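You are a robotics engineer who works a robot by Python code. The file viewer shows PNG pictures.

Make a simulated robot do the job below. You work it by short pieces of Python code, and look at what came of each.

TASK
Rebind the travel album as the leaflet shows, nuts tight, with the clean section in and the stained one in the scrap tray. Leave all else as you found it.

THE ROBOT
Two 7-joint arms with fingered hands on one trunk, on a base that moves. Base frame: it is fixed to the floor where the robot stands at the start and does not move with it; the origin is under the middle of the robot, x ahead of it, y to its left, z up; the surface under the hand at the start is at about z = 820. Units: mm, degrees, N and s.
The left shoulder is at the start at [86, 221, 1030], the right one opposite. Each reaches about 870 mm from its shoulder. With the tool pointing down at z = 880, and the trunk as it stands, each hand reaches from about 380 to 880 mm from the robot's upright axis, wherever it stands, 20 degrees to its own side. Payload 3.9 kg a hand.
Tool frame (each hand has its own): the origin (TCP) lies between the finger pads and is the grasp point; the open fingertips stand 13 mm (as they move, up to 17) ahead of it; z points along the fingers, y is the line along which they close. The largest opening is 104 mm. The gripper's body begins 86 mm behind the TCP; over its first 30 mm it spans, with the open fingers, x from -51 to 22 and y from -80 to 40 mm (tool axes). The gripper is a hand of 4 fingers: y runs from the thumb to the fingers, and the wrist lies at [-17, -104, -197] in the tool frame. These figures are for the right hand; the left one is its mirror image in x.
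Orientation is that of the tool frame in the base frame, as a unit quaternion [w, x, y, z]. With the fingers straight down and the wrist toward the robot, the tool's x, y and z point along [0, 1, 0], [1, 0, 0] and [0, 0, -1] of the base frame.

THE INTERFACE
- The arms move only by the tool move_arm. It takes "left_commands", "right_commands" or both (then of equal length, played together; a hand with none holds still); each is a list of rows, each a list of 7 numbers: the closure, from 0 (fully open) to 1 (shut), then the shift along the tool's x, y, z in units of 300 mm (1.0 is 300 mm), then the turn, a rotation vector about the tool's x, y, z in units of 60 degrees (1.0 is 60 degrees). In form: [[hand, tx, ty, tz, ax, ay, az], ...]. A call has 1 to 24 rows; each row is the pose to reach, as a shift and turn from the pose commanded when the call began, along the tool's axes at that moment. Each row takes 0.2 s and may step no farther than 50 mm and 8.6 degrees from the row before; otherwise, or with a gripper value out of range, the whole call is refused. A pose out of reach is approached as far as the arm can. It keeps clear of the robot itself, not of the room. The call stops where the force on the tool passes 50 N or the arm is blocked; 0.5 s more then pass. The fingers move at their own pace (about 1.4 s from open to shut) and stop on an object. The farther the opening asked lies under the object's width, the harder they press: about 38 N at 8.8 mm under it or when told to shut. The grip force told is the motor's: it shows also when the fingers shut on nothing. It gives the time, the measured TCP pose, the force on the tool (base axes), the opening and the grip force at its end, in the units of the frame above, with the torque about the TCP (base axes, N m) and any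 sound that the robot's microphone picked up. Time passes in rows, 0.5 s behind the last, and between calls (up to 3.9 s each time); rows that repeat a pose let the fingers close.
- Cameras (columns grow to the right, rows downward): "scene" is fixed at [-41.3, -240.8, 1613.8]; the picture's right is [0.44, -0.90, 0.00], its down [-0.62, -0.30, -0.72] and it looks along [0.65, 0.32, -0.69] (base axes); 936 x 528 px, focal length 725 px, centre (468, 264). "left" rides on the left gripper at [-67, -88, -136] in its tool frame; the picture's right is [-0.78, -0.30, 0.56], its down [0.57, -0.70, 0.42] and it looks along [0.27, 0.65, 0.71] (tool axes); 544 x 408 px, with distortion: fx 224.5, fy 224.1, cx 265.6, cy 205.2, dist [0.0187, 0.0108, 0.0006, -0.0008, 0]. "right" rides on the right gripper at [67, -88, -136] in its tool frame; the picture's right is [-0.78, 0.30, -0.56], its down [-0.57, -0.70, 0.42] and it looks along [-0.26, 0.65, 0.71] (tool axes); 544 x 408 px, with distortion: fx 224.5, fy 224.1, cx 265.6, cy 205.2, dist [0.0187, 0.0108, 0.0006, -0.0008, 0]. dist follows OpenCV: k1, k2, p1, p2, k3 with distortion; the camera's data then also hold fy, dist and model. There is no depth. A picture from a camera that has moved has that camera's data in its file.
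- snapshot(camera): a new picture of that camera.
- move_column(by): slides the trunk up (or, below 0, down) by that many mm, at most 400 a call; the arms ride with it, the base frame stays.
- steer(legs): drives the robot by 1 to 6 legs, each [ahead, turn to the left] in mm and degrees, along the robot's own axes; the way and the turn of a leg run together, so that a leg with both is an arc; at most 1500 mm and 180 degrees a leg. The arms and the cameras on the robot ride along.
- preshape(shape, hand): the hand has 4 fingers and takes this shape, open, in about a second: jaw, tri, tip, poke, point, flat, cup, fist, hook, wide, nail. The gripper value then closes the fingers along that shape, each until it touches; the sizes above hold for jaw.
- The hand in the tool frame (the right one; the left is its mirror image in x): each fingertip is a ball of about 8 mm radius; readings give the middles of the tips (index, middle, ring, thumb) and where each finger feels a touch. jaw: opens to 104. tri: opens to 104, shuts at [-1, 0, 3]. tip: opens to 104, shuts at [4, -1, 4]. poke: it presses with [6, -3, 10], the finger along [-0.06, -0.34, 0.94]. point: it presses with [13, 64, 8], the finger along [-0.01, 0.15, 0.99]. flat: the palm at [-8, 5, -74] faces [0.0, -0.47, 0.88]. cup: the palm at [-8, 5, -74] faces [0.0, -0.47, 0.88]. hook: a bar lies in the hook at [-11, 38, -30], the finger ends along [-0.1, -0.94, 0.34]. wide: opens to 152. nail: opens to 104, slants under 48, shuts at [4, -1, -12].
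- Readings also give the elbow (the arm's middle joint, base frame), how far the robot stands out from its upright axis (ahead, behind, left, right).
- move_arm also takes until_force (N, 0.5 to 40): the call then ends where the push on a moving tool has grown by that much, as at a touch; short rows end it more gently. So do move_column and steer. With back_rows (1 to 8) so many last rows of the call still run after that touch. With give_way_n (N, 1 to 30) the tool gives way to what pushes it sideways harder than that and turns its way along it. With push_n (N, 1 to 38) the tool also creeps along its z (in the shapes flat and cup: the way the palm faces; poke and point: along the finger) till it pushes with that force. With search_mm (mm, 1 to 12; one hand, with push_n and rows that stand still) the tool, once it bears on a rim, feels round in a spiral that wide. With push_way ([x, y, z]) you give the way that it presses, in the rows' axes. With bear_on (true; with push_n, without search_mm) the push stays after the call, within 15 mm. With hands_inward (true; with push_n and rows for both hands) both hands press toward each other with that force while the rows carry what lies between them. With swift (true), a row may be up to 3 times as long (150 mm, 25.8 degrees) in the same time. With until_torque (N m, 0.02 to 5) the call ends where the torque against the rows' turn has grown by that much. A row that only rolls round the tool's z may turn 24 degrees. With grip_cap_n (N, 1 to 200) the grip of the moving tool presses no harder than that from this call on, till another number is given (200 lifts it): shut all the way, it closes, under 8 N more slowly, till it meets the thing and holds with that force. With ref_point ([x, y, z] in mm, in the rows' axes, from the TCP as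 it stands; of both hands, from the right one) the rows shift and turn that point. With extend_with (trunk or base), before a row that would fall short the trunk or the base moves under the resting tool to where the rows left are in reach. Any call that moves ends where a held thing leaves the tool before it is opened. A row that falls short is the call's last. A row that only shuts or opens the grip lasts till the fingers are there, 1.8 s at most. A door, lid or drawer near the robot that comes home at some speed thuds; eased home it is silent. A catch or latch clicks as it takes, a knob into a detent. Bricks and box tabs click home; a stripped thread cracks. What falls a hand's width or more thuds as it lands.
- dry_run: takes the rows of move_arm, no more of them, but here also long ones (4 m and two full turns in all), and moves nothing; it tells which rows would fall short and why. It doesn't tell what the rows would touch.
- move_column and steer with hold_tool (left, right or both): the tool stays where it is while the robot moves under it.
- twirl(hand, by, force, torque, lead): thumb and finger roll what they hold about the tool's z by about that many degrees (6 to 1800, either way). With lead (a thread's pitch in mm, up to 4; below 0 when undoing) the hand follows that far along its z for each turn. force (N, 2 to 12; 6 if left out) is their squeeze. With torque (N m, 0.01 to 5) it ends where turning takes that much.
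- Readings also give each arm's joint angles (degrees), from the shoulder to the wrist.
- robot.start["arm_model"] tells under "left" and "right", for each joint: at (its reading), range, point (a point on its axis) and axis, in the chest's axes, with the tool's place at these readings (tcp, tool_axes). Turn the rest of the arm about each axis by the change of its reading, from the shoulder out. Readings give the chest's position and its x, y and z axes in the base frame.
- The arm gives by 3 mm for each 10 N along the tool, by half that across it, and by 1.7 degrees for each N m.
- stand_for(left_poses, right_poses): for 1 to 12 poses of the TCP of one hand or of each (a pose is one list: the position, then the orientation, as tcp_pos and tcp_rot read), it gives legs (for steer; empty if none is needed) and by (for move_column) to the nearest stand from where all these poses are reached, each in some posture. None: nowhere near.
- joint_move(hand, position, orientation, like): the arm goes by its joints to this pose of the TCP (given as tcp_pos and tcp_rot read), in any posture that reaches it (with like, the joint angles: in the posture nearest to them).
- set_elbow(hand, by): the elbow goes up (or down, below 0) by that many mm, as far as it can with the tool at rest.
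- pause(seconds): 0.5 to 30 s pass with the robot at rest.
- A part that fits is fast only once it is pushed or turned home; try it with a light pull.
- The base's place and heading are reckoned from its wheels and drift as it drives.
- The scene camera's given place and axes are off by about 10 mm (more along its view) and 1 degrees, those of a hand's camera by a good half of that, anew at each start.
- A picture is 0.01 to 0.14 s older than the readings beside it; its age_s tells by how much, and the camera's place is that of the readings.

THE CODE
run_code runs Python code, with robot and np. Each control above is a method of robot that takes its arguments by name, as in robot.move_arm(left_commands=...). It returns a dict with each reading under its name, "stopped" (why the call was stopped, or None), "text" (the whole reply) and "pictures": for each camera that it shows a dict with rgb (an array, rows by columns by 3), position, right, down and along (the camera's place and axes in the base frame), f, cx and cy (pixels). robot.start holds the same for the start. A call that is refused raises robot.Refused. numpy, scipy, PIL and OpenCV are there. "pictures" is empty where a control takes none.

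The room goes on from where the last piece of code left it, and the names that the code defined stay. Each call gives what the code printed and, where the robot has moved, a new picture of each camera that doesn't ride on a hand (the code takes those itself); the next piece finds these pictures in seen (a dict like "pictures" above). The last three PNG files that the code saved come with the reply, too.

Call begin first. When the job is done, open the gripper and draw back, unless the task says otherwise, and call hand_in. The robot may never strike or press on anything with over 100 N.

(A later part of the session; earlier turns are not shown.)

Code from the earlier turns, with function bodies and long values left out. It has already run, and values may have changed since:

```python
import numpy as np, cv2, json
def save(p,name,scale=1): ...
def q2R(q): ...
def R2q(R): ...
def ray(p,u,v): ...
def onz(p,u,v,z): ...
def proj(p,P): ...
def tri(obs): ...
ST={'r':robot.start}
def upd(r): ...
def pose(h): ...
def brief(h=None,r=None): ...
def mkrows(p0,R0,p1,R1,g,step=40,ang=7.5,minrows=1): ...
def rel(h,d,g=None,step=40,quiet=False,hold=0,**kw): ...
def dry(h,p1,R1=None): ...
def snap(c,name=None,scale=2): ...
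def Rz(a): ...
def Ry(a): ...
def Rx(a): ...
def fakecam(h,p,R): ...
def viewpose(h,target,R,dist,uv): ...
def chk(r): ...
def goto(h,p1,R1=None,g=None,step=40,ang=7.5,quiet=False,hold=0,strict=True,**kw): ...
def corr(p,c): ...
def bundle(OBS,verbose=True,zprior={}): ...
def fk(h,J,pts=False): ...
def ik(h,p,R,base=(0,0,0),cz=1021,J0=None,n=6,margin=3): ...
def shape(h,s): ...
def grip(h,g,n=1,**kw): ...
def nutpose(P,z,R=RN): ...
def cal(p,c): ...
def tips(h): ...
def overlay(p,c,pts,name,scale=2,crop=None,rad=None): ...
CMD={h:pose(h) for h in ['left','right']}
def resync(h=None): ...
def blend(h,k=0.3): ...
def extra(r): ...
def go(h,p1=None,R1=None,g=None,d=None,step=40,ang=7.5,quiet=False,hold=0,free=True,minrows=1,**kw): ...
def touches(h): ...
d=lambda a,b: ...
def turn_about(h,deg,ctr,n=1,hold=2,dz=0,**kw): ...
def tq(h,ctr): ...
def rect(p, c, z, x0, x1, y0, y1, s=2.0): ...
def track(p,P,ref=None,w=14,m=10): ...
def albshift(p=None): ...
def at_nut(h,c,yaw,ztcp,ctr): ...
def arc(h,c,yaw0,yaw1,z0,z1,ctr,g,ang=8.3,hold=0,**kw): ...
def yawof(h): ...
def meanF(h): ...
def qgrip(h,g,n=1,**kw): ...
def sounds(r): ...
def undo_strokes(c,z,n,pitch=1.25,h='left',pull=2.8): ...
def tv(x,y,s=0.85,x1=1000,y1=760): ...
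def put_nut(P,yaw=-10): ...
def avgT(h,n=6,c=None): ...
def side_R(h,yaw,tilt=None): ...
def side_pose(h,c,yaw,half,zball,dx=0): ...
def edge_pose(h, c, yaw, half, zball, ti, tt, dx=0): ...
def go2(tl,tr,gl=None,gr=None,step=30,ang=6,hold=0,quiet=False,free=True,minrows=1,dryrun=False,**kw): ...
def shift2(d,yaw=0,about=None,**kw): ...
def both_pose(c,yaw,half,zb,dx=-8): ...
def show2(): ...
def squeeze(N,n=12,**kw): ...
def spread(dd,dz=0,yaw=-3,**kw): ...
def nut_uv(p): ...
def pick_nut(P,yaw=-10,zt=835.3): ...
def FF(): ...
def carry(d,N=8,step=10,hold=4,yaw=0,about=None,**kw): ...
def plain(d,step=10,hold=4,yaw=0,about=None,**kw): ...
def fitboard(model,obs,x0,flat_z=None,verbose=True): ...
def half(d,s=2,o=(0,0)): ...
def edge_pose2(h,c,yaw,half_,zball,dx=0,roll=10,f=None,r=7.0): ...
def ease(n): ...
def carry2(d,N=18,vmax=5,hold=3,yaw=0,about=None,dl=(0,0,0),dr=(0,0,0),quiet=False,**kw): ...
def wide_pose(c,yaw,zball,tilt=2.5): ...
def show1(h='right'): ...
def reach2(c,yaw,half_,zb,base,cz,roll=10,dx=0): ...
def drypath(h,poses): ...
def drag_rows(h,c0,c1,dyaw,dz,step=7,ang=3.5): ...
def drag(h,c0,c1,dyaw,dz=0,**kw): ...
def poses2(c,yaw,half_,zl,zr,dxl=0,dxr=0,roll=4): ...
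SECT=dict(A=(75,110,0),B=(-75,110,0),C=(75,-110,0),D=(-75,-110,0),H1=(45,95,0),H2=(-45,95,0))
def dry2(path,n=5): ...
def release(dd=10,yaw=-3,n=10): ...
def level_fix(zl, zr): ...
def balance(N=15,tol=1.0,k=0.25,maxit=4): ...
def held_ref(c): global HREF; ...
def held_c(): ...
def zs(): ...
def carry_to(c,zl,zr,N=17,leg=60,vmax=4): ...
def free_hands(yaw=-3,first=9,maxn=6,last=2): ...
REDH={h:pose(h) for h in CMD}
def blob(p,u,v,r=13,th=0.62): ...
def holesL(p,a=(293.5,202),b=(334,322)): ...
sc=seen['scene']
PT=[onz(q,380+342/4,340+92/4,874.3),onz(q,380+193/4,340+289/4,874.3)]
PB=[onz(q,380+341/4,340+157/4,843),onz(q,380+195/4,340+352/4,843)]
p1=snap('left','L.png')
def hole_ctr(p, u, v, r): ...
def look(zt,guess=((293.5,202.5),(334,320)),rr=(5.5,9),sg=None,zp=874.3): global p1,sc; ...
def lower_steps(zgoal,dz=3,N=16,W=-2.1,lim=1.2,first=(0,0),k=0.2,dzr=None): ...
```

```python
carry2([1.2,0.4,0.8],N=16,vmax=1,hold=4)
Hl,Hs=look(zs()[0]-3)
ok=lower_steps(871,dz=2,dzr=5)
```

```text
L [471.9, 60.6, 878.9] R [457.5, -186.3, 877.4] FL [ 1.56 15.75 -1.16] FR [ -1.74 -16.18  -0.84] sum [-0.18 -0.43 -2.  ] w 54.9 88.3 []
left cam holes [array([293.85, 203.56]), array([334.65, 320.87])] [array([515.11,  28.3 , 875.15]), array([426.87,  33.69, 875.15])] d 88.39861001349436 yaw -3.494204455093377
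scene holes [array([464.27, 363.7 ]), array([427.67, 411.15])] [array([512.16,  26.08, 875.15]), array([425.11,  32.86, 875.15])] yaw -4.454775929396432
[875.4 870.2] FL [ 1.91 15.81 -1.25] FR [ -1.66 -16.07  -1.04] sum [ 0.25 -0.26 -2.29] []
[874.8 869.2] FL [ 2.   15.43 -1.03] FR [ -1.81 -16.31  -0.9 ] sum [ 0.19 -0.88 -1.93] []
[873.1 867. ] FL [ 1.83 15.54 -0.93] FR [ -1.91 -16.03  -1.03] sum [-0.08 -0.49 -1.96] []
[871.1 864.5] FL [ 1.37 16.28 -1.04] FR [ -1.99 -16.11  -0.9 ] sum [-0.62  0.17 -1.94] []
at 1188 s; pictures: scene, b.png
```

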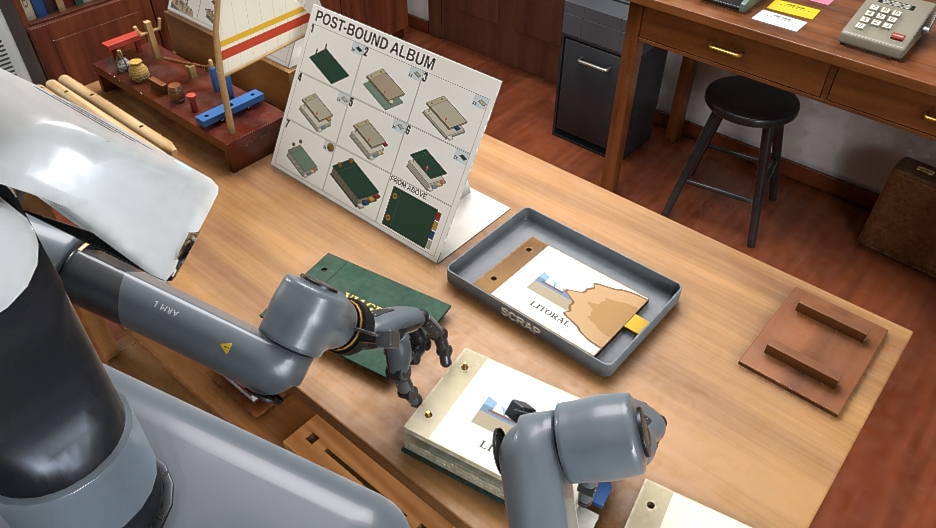

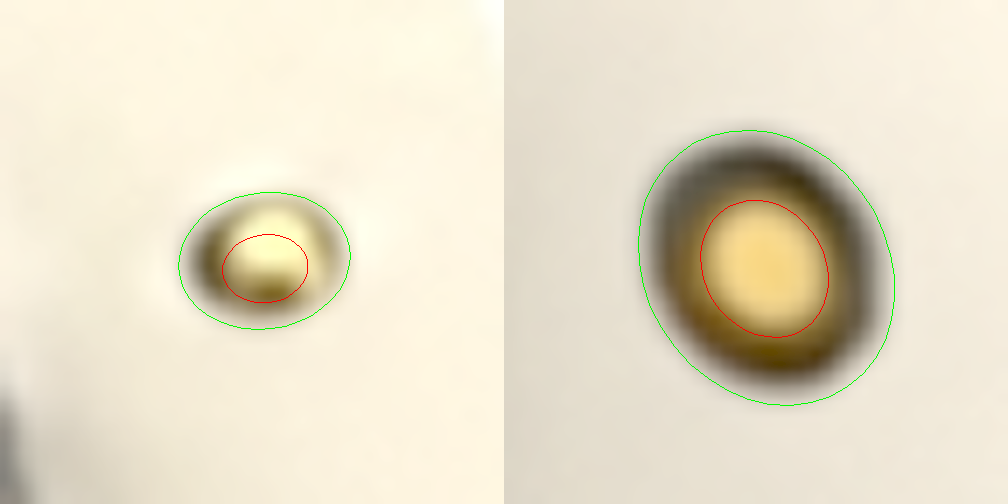

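```python
ok=lower_steps(859,dz=4,dzr=5.5)
if ok: ok=lower_steps(853,dz=1.5,dzr=5.5)
show2()
pL=snap('left','L.png'); pR=snap('right','R.png')
```

```text
[866.3 862.1] FL [ 1.94 15.57 -0.52] FR [ -1.91 -15.91  -0.76] sum [ 0.03 -0.34 -1.28] []
[861.7 860.3] FL [ 1.56 16.41 -0.23] FR [ -2.03 -16.27   1.73] sum [-0.47  0.14  1.5 ] []
resistance
left idx [507.47  51.7  861.8 ] thumb [436.41  57.24 861.66] F [ 1.56 16.41 -0.23] touch [None, None, None, array([432.58,  49.49, 854.22])]
right idx [ 509.46 -180.87  860.23] thumb [ 405.41 -178.    860.3 ] F [ -2.03 -16.27   1.73] touch [array([ 514.01, -177.37,  853.76]), None, None, array([ 406.01, -172.03,  860.53])]
at 1193 s; pictures: scene, L.png, R.png
```

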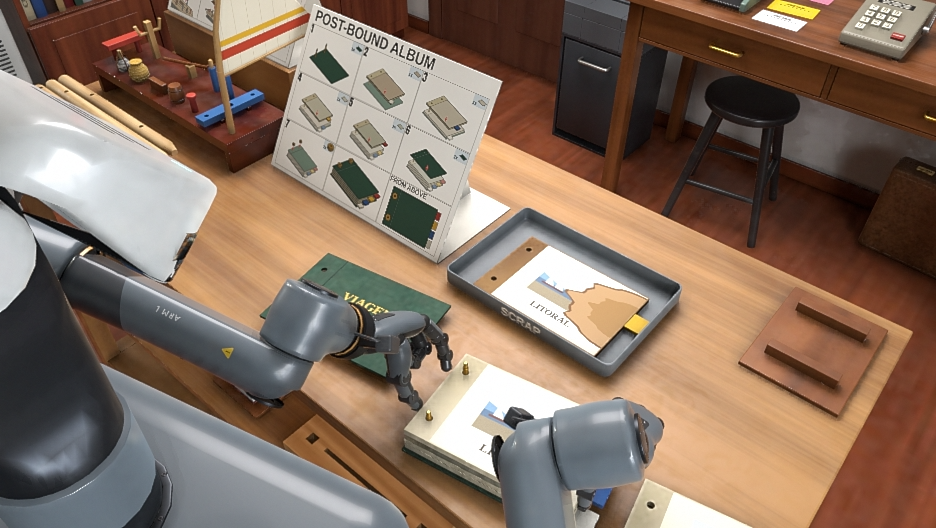

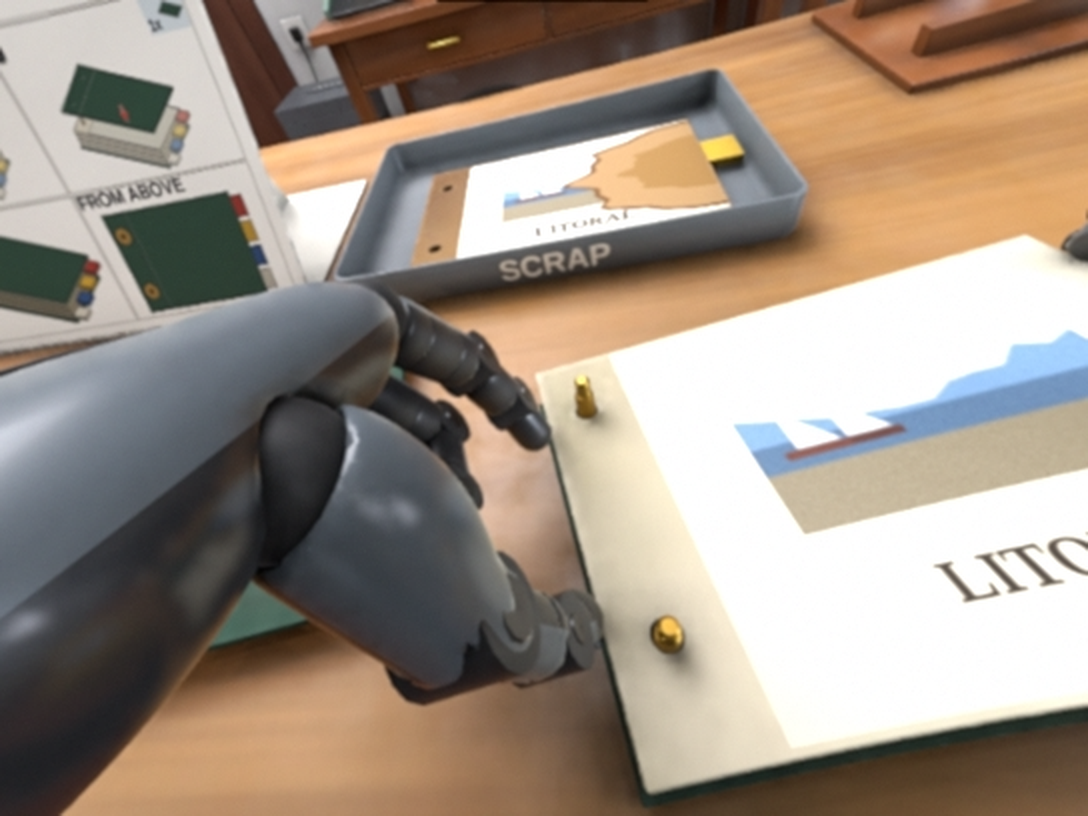

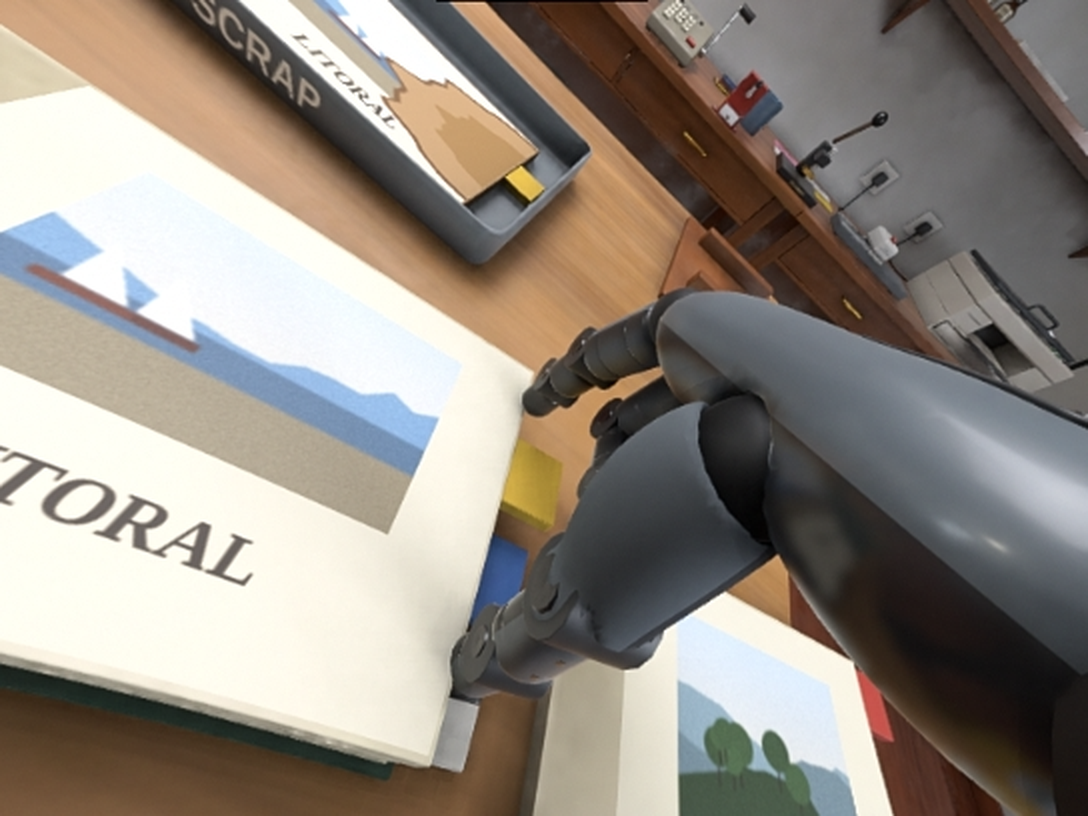

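```python
try:
    carry2([0,0,-4],dr=(0,0,-2),N=7,vmax=1.0,hold=3)
except RuntimeError as e: print(e)
show2()
free_hands(-3.8,first=7)
pL=snap('left','L.png'); pR=snap('right','R.png')
```

```text
L [470.9, 60.4, 860.1] R [458.1, -187.3, 855.0] FL [ 1.37  3.75 -0.67] FR [-0.91 -5.39 -0.75] sum [ 0.46 -1.64 -1.42] w 55.9 85.9 []
left idx [506.53  52.48 858.51] thumb [435.21  56.48 859.12] F [ 1.37  3.75 -0.67] touch [None, None, None, array([430.36,  49.99, 852.41])]
right idx [ 509.78 -184.97  850.73] thumb [ 407.2  -177.66  852.06] F [-0.91 -5.39 -0.75] touch [array([ 510.13, -177.36,  851.98]), None, None, array([ 406.9 , -172.07,  853.43])]
rel (array([-0.46,  0.26,  0.49]), array([-0.27,  0.  , -0.58])) [] None
rel (array([-0.23, -0.19,  0.14]), array([-0.12, -0.09, -0.06])) [] None
left idx [507.16  61.37 859.91] thumb [435.82  65.18 860.55] F [-0.23 -0.19  0.14] touch []
right idx [ 509.97 -192.91  852.8 ] thumb [ 404.67 -186.71  852.74] F [-0.12 -0.09 -0.06] touch []
at 1200 s; pictures: scene, L.png, R.png
```

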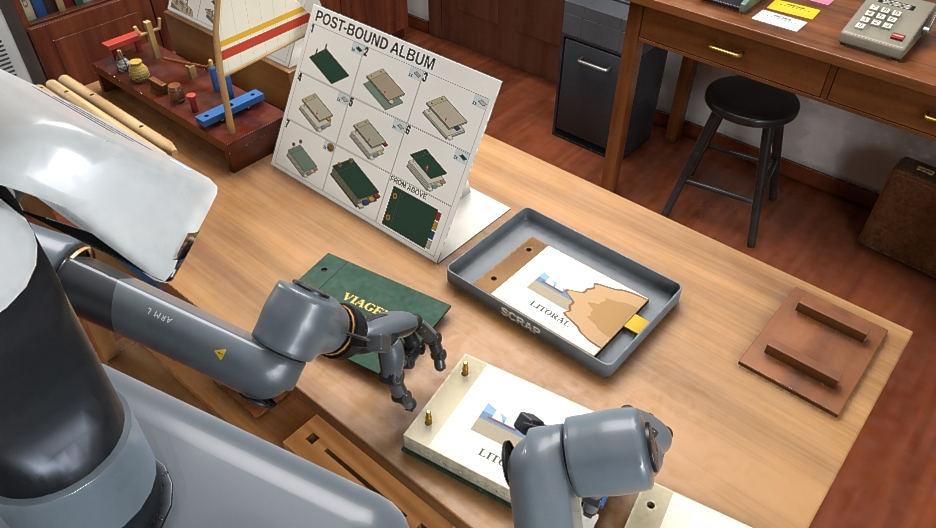

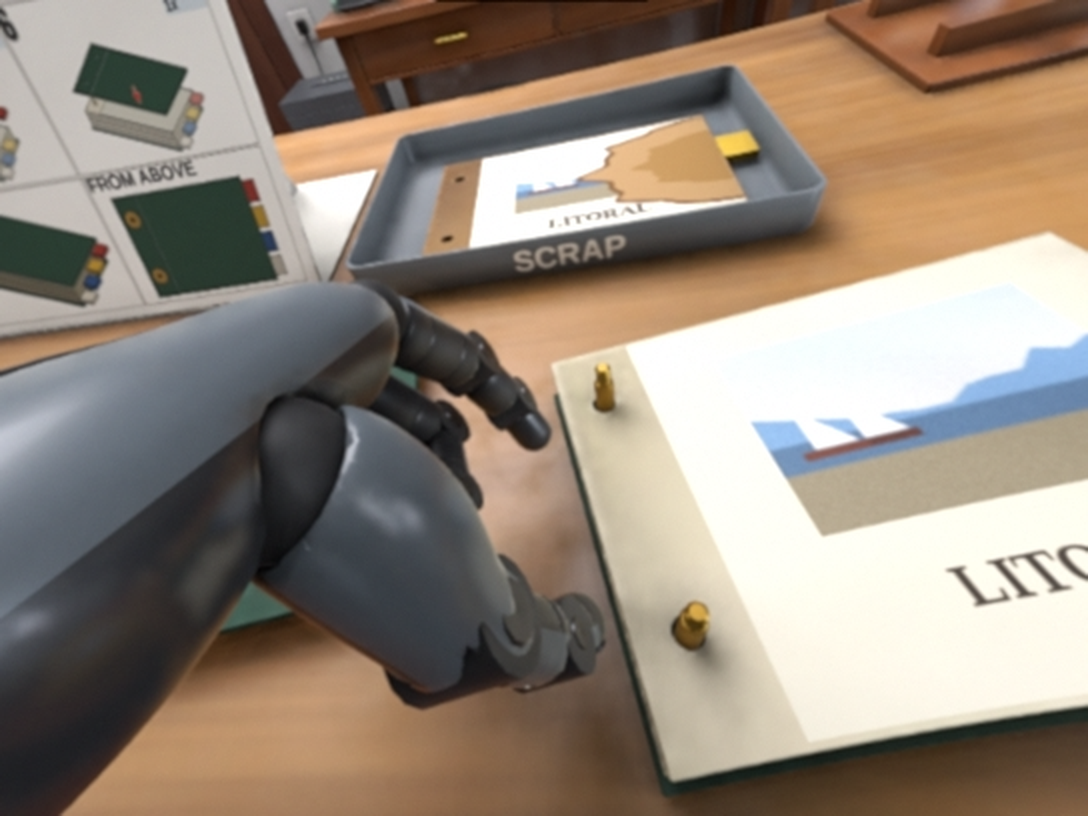

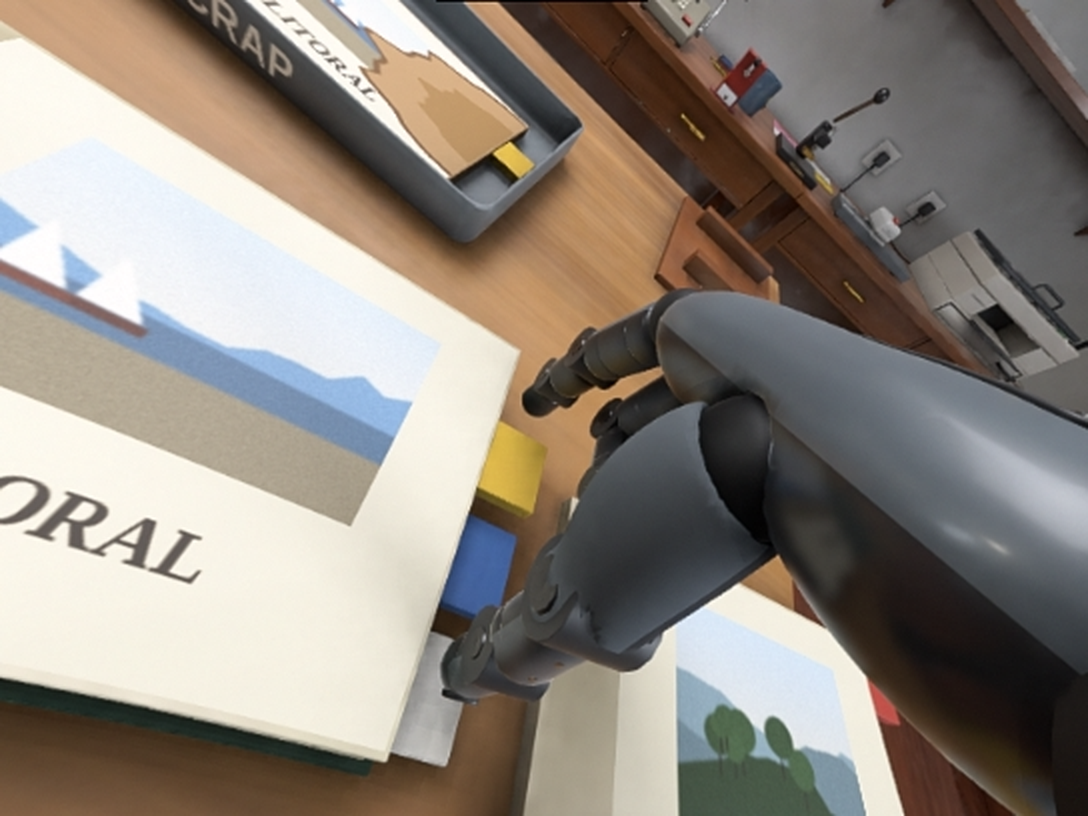

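```python
spread(3,dz=25,yaw=-3.8,step=8,quiet=True)
spread(2,dz=45,yaw=-3.8,step=20,quiet=True)
qgrip('right',0.47,3,grip_cap_n=1); print(ST['r']['right_fingertips'],ST['r']['left_fingertips'])
cR=np.array([404,-339.]); yR=-3.8
Pa=poses2(cR,yR,116,925,925,-8,-12,2)
Pb=poses2(cR,yR,114,830,826,-8,-12,2)
Pc=poses2([560,-345],yR,110,830,826,-8,-12,2)
dry2([Pa,Pb,Pc])
print(REDH)
```

```text
[[10.4, 33.6, 3.4], [-11.0, -2.8, -45.8], [-29.6, -7.2, -53.5], [0.3, -36.9, 3.4]] [[-9.2, 35.1, 4.3], [11.5, -2.9, -45.9], [29.1, -6.7, -54.2], [-0.6, -35.8, 2.8]]
every row is in reach
{'left': (array([ 383.5, -207.4,  834.4]), array([[-0.06,  1.  ,  0.01],
       [ 1.  ,  0.06, -0.  ],
       [-0.  ,  0.01, -1.  ]])), 'right': (array([ 361.3, -462.9,  829.1]), array([[ 0.25,  0.97,  0.02],
       [ 0.97, -0.25, -0.  ],
       [ 0.  ,  0.02, -1.  ]]))}
at 1204 s; pictures: scene
```

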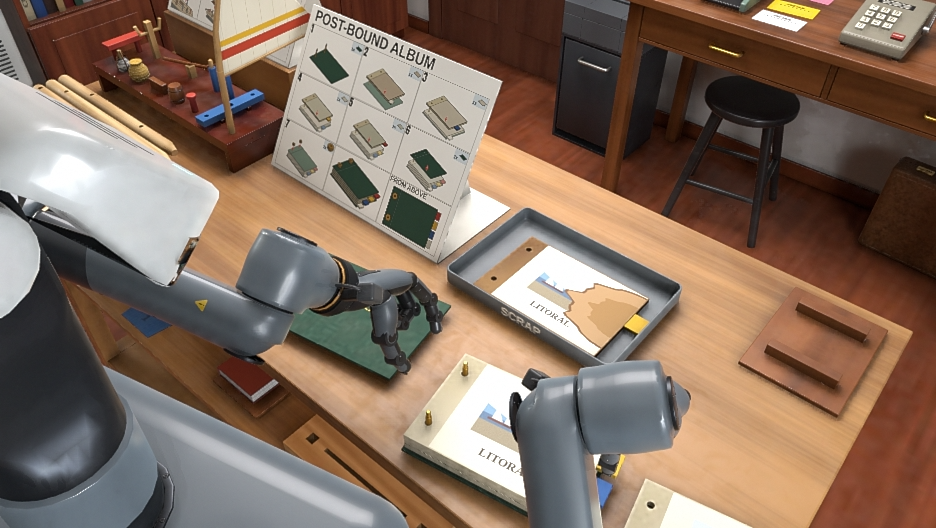

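```python
go2(*Pa,step=22,quiet=True,hold=2)
show2()
pL=snap('left','L.png'); pR=snap('right','R.png')
```

```text
left idx [ 438.79 -217.55  925.47] thumb [ 367.53 -212.54  925.6 ] F [-0.46 -0.28 -0.1 ] touch []
right idx [ 419.24 -463.07  925.45] thumb [ 348.99 -458.87  925.76] F [-0.27 -0.2  -0.09] touch []
at 1208 s; pictures: scene, L.png, R.png
```

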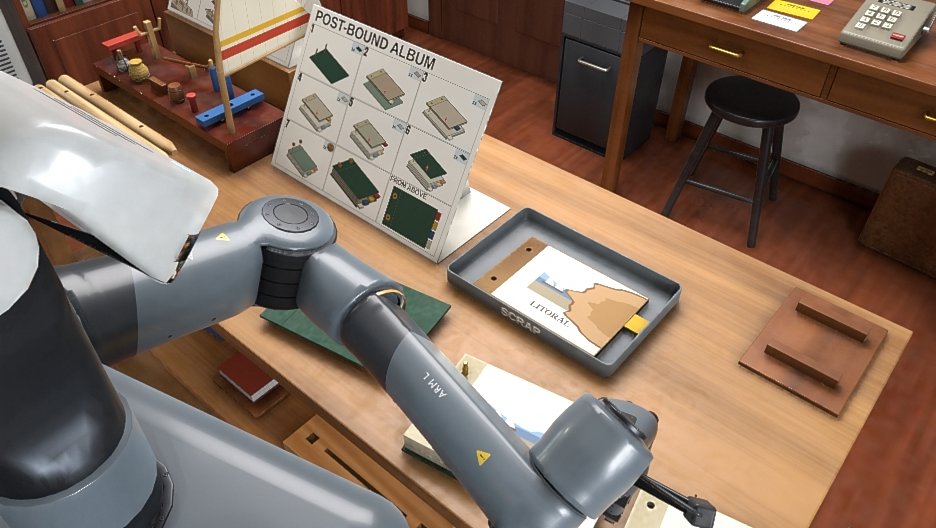

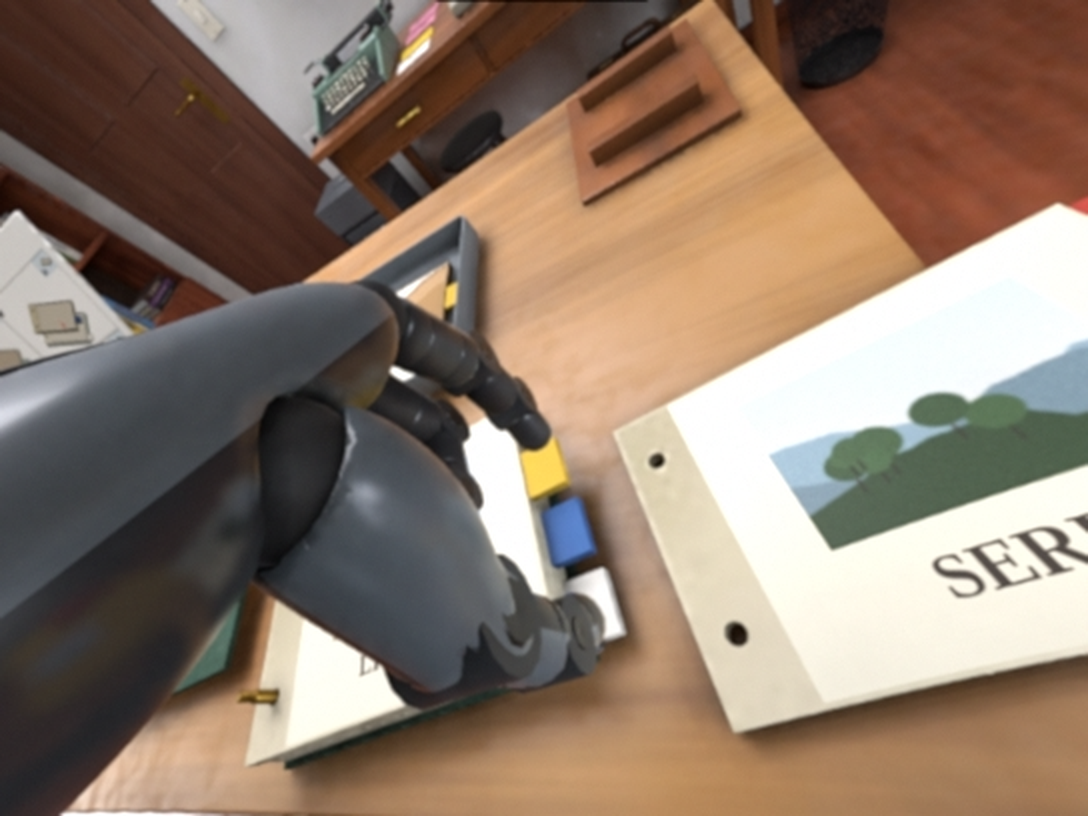

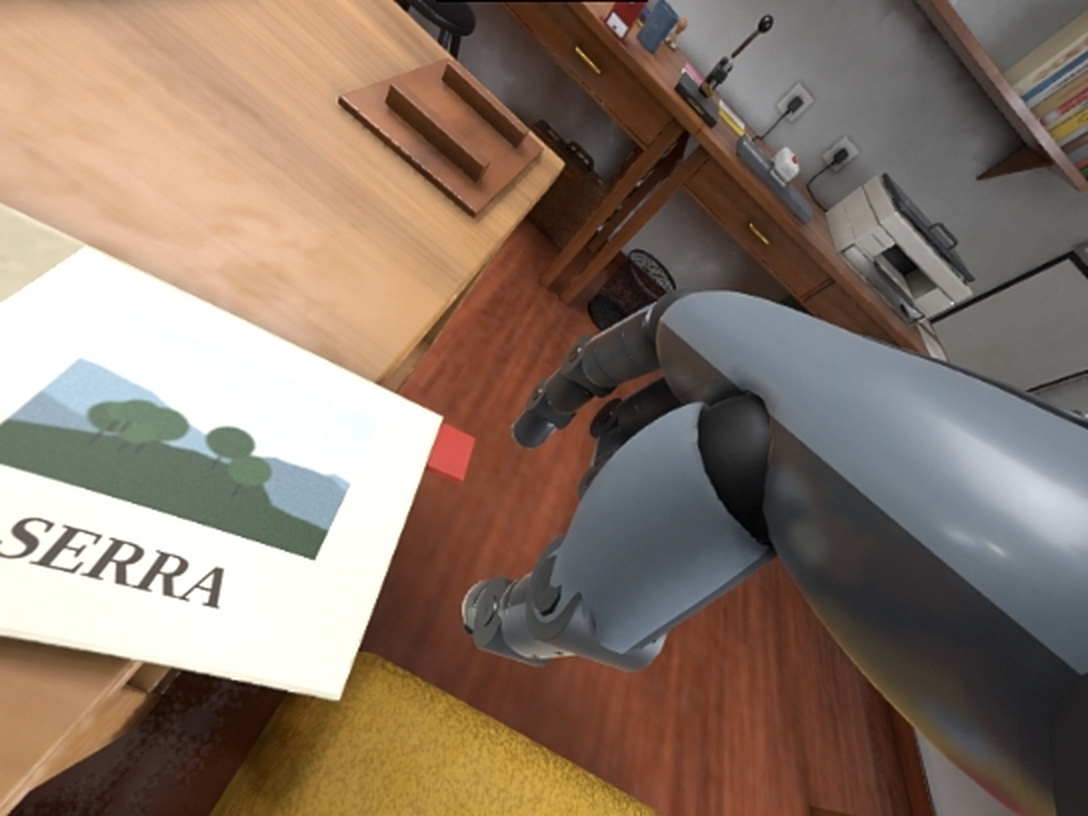

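```python
RR_,tR=fitboard(SECT,[(pL,'left',half({'A':(613,433),'B':(735,733),'H1':(657,460),'H2':(737,633),'C':(1058,204)})),(pR,'right',half({'C':(442,418),'D':(341,699)}))],[404,-339,829.6,-4],flat_z=829.3)
ql=cal(pL,'left'); print('tab ends',onz(ql,626/2,635/2,833),onz(ql,597/2,551/2,842),onz(ql,569/2,485/2,851))
cR=tR[:2]+[0,0.5]; yR=np.degrees(np.arctan2(RR_[1,0],RR_[0,0]))
go2(*poses2(cR,yR,114,860,860,-8,-12,0),step=15,quiet=True,hold=2)
r=go2(*poses2(cR,yR,114,836,832,-8,-12,0),step=3,quiet=True,hold=2,until_force=2)
show2()
pL=snap('left','L.png'); pR=snap('right','R.png')
```

```text
pose [ 404.74 -338.09  829.47   -3.49    0.01    0.  ] res [ 1.4 -0.4  1.2 -1.1 -0.2  1.  -0.5  1.3  1.4  1.2  0.2 -1.  -1.4 -2.4
  0.5  0.1  0. ]
tab ends [ 381.77 -195.31  833.  ] [ 420.4  -199.22  842.  ] [ 457.03 -200.21  851.  ]
left idx [ 439.26 -219.19  838.74] thumb [ 367.96 -214.82  838.94] F [-0.13 -0.1  -0.17] touch []
right idx [ 421.16 -459.43  831.79] thumb [ 350.91 -455.11  831.7 ] F [0.26 0.07 0.15] touch []
at 1212 s; pictures: scene, L.png, R.png
```

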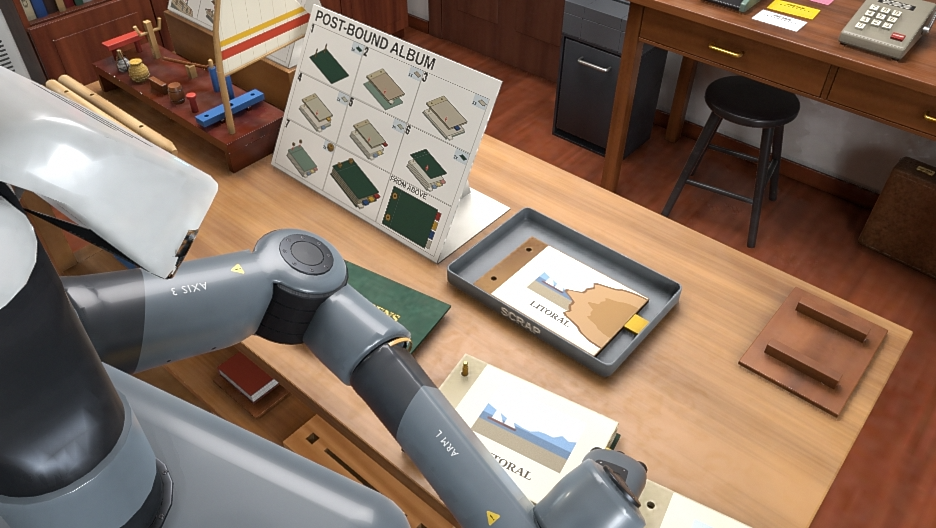

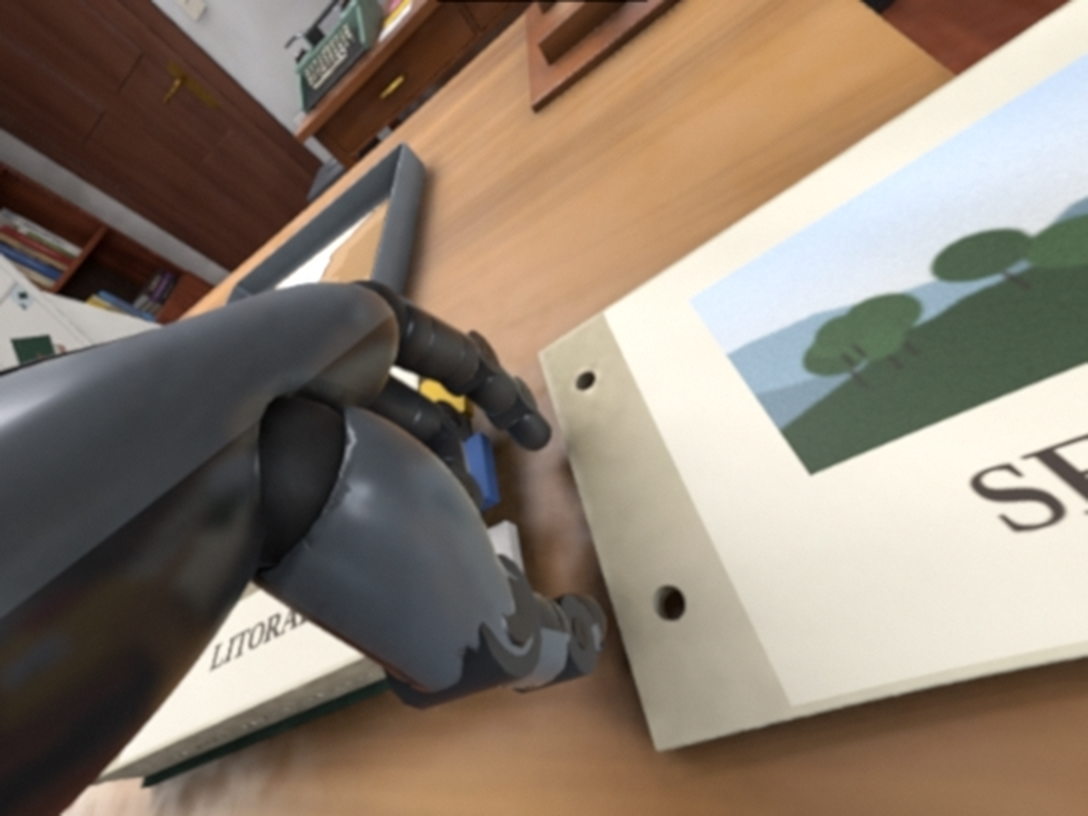

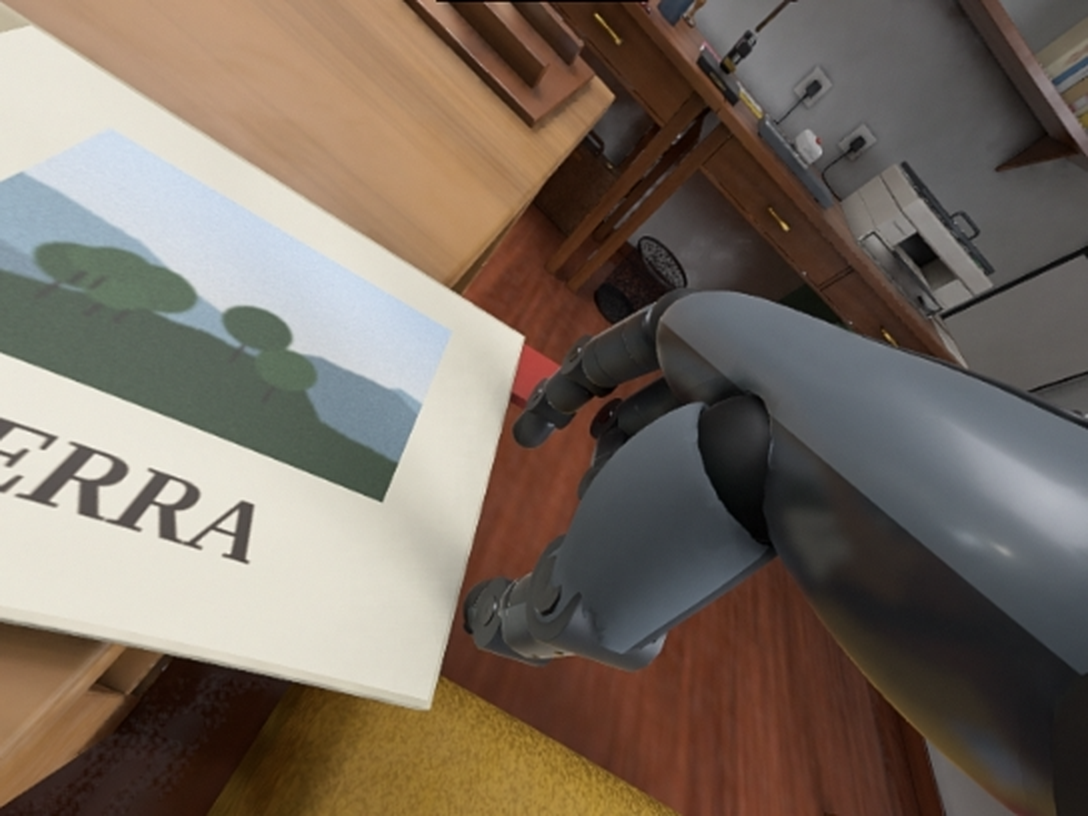

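```python
brief(); print(CMD['left'][0])
resync()
r=go2(*poses2(cR,yR,113,831,825.5,-8,-12,0),step=1.5,quiet=True,hold=3,until_force=2,free=False)
show2()
```

```text
left pos [403.6, -212.1, 842.4] rot [0.006, 0.686, 0.728, 0.007] F [0.4, -0.6, 0.7] T [0.0, 0.0, 0.01] w 55.9 gf 0.0 J [74.7, 1.2, -96.0, 94.7, 35.1, -92.1, 120.2]
right pos [386.1, -462.6, 834.9] rot [0.003, 0.777, 0.629, 0.003] F [-0.5, 0.0, -0.4] T [-0.01, 0.03, 0.01] w 56.0 gf 0.0 J [-23.7, 17.5, 21.6, 127.8, 26.7, -72.4, 0.1]
[ 403.94 -211.62  840.41]
left pos [404.5, -212.0, 833.7] rot [0.01, 0.686, 0.727, 0.008] F [0.3, -0.5, 1.4] T [0.04, 0.02, -0.03] w 55.9 gf 0.0 J [74.1, 0.7, -96.9, 93.6, 34.1, -91.3, 120.7]
right pos [385.2, -461.4, 829.7] rot [0.004, 0.777, 0.629, 0.003] F [0.3, -0.2, -0.5] T [0.02, -0.01, 0.01] w 56.0 gf 0.1 J [-24.0, 17.1, 21.1, 127.3, 26.3, -71.4, -0.2]
STOPPED: stopped in row 8 (left hand): the force on the tool changed by as much as was asked; the commanded pose now lies on the row's line, as far along as the tool got
  > left_mean force: [-0.11, 0.38, 0.61]
  > right_mean force: [-0.08, -0.36, 0.29]
  > stopped in row 8 (left hand): the force on the tool changed by as much as was asked; the commanded pose now lies on the row's line, as far along as the tool got
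left idx [ 440.17 -219.16  830.32] thumb [ 368.88 -214.68  829.99] F [-0.11  0.38  0.61] touch []
right idx [ 420.26 -458.23  826.63] thumb [ 350.02 -453.91  826.44] F [-0.08 -0.36  0.29] touch []
at 1214 s; pictures: scene
```

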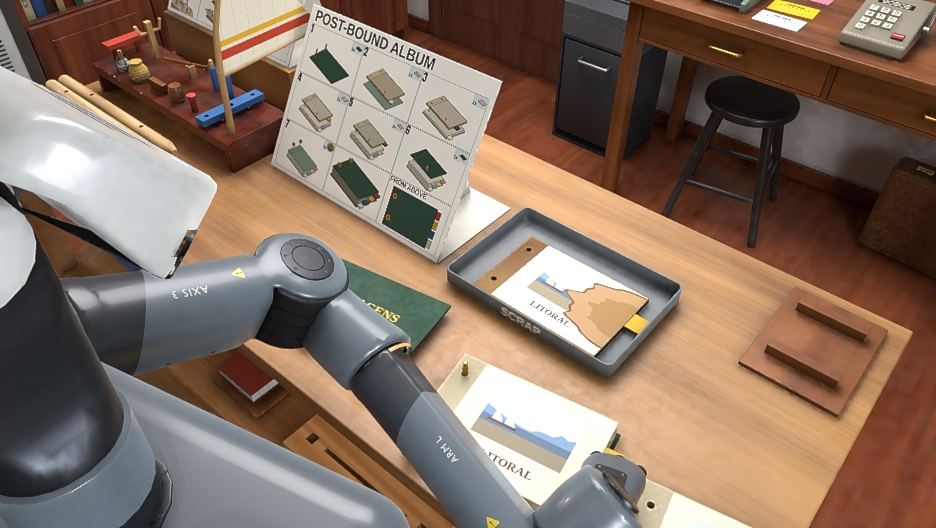

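```python
squeeze(6,10); show2()
held_ref(cR)
carry2([40,-4,0],N=6,vmax=3,hold=3); show2()
pL=snap('left','L.png')
```

```text
> left_mean force: [0.64, 4.64, 1.75]
  > left_touch: [[-14.6, 34.6, 5.8], -, -, [-5.0, -37.5, 6.2]]
  > right_mean force: [-0.51, -4.06, -0.06]
  > right_touch: [[15.9, 34.4, 2.8], -, -, [6.4, -38.7, 1.9]]
left idx [ 438.17 -223.48  830.94] thumb [ 368.58 -216.58  829.9 ] F [0.64 4.64 1.75] touch [array([ 439.41, -227.9 ,  828.96]), None, None, array([ 366.87, -223.  ,  826.74])]
right idx [ 419.66 -456.29  827.71] thumb [ 349.48 -452.6   827.33] F [-0.51 -4.06 -0.06] touch [array([ 421.59, -451.07,  828.3 ]), None, None, array([ 348.12, -445.05,  828.48])]
L [445.4, -219.6, 835.2] R [424.6, -463.5, 830.7] FL [0.38 6.35 1.28] FR [-1.11 -5.73 -0.47] sum [-0.73  0.62  0.81] w 55.6 55.9 []
left idx [ 479.77 -227.53  832.36] thumb [ 409.16 -220.31  831.57] F [0.38 6.35 1.28] touch [array([ 479.55, -232.46,  829.95]), None, None, array([ 409.02, -228.44,  830.16])]
right idx [ 459.63 -460.18  827.48] thumb [ 389.47 -456.7   827.49] F [-1.11 -5.73 -0.47] touch [array([ 460.62, -454.46,  827.66]), None, None, array([ 388.45, -448.82,  828.26])]
at 1220 s; pictures: scene, L.png
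```

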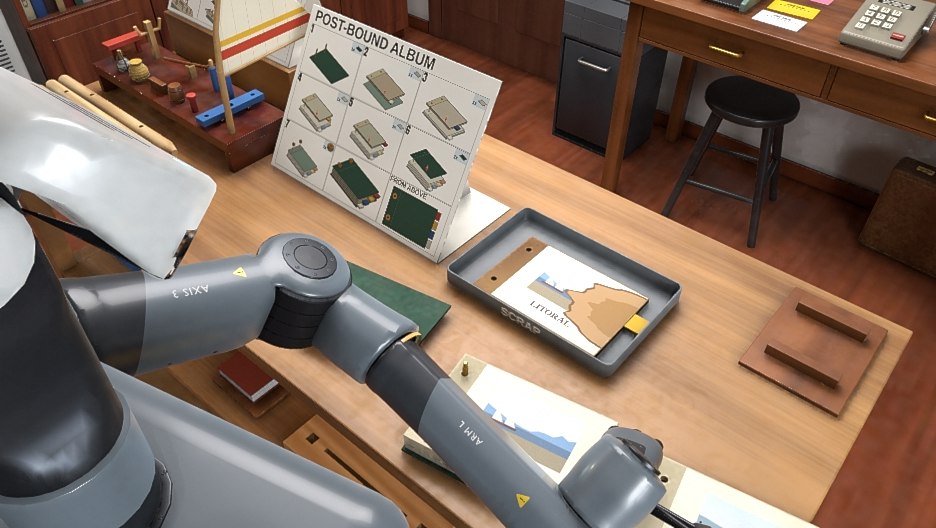

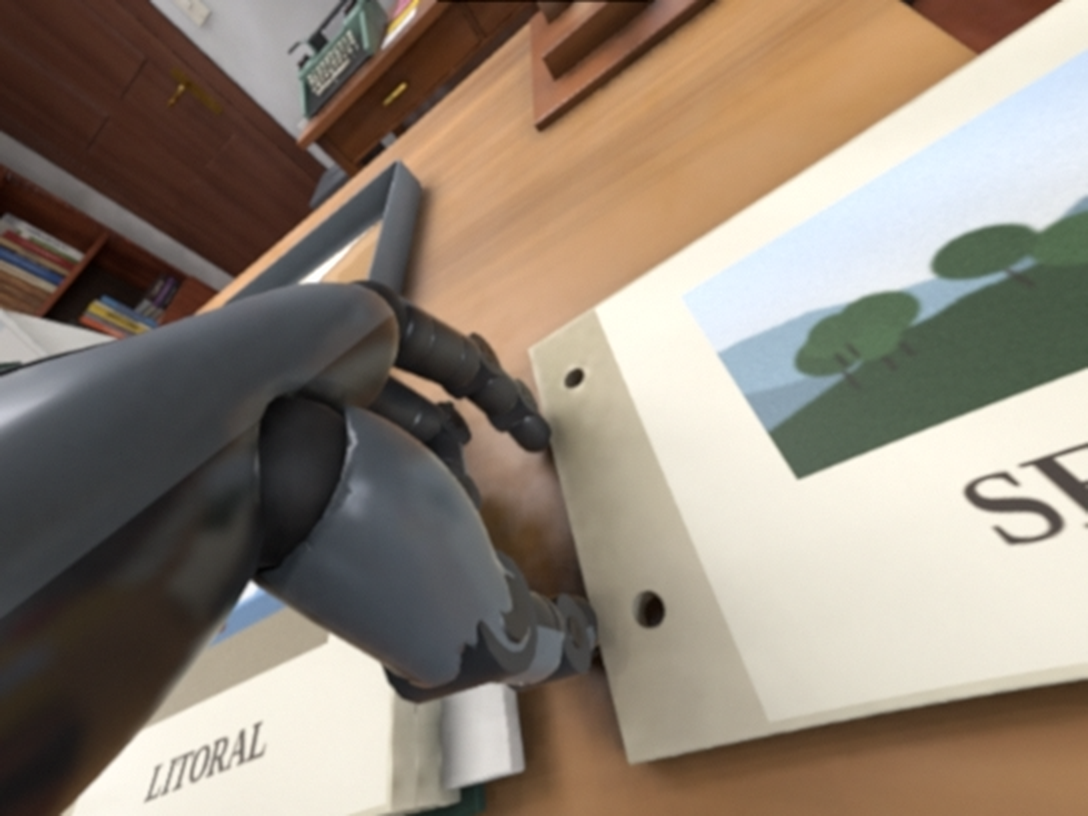

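```python
print(ST['r']['t'] if 't' in ST['r'] else '')
r=upd(robot.pause(seconds=0.5)); print(r['text'][:200]); show2(); print(held_c(), CMD['left'][0], CMD['right'][0])
```

```text
1220.3
t: 1220.8
left_tcp_pos: [445.4, -219.6, 835.2]
left_tcp_rot: [0.01, 0.684, 0.729, 0.01]
left_wrist_force: [0.7, 6.0, 1.2]
left_mean force: [0.71, 6.4, 1.23]
left_wrist_torque: [0.04, -0.06, 0.09]
left
left idx [ 479.77 -227.53  832.36] thumb [ 409.16 -220.31  831.57] F [0.71 6.4  1.23] touch [array([ 479.94, -232.73,  830.76]), None, None, array([ 408.69, -228.16,  830.45])]
right idx [ 459.74 -460.24  827.48] thumb [ 389.58 -456.64  827.49] F [-1.79 -5.65 -0.02] touch [array([ 460.93, -454.56,  827.66]), None, None, array([ 388.82, -449.03,  827.96])]
[ 445.59 -341.64] [ 445.4 -219.6  835.2] [ 424.6 -463.5  830.7]
at 1221 s; pictures: scene
```

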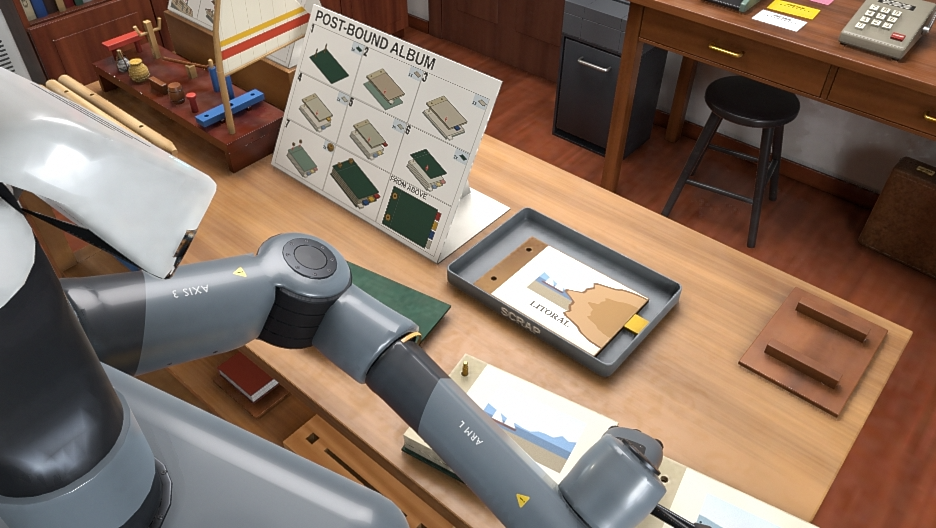

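```python
for i in range(3):
    z=zs()
    carry2([46,-3,0],dl=(0,0,float(np.clip(830.2-z[0],-2,0))),dr=(0,0,float(np.clip(826.5-z[1],-1,1))),N=6,vmax=3,hold=3)
    print(zs(),held_c(),[t is not None for h in('left','right') for t in touches(h)])
free_hands(-4,first=6)
pL=snap('left','L.png'); pR=snap('right','R.png')
```

```text
L [490.3, -224.3, 832.7] R [470.0, -465.9, 829.0] FL [-1.33  6.84  5.26] FR [-1.21 -6.42 -0.11] sum [-2.54  0.42  5.15] w 56.5 55.5 []
[829.2508754261233, 826.1426066382958] [ 490.69 -345.19] [True, False, False, True, True, False, False, True]
L [536.8, -226.8, 833.6] R [516.6, -468.5, 830.3] FL [-0.9   6.08  2.99] FR [-1.16 -5.32  0.46] sum [-2.06  0.76  3.45] w 56.9 55.8 []
[830.1843360482136, 826.9962962592368] [ 537.24 -347.74] [True, False, False, True, True, False, False, True]
L [583.1, -229.5, 833.5] R [561.8, -471.1, 830.1] FL [-0.87  5.75  3.32] FR [-1.1  -5.9   0.93] sum [-1.97 -0.15  4.25] w 57.1 54.7 []
[830.0930699939355, 827.0966553731996] [ 582.99 -350.39] [True, False, False, True, True, False, False, True]
rel (array([-0.7,  0. ,  0.6]), array([-0.4, -0.1,  0.3])) [] stopped in row 11 (right hand): the held thing left the tool; the commanded pose is now the measured one
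rel (array([ 0.8, -0.1,  0.1]), array([ 0.6, -0.2,  0.4])) [] stopped in row 4 (left hand): the held thing left the tool; the commanded pose is now the measured one
rel (array([ 0.44, -0.23,  0.46]), array([-0.26, -0.15, -0.09])) [] None
rel (array([ 0.29, -0.07,  0.33]), array([-0.27,  0.09, -0.05])) [] None
left idx [ 616.11 -230.08  828.7 ] thumb [ 546.12 -224.32  829.2 ] F [ 0.29 -0.07  0.33] touch [None, None, None, array([ 540.73, -228.08,  819.4 ])]
right idx [ 599.91 -478.82  826.1 ] thumb [ 528.73 -474.    827.69] F [-0.27  0.09 -0.05] touch []
at 1241 s; pictures: scene, L.png, R.png
```

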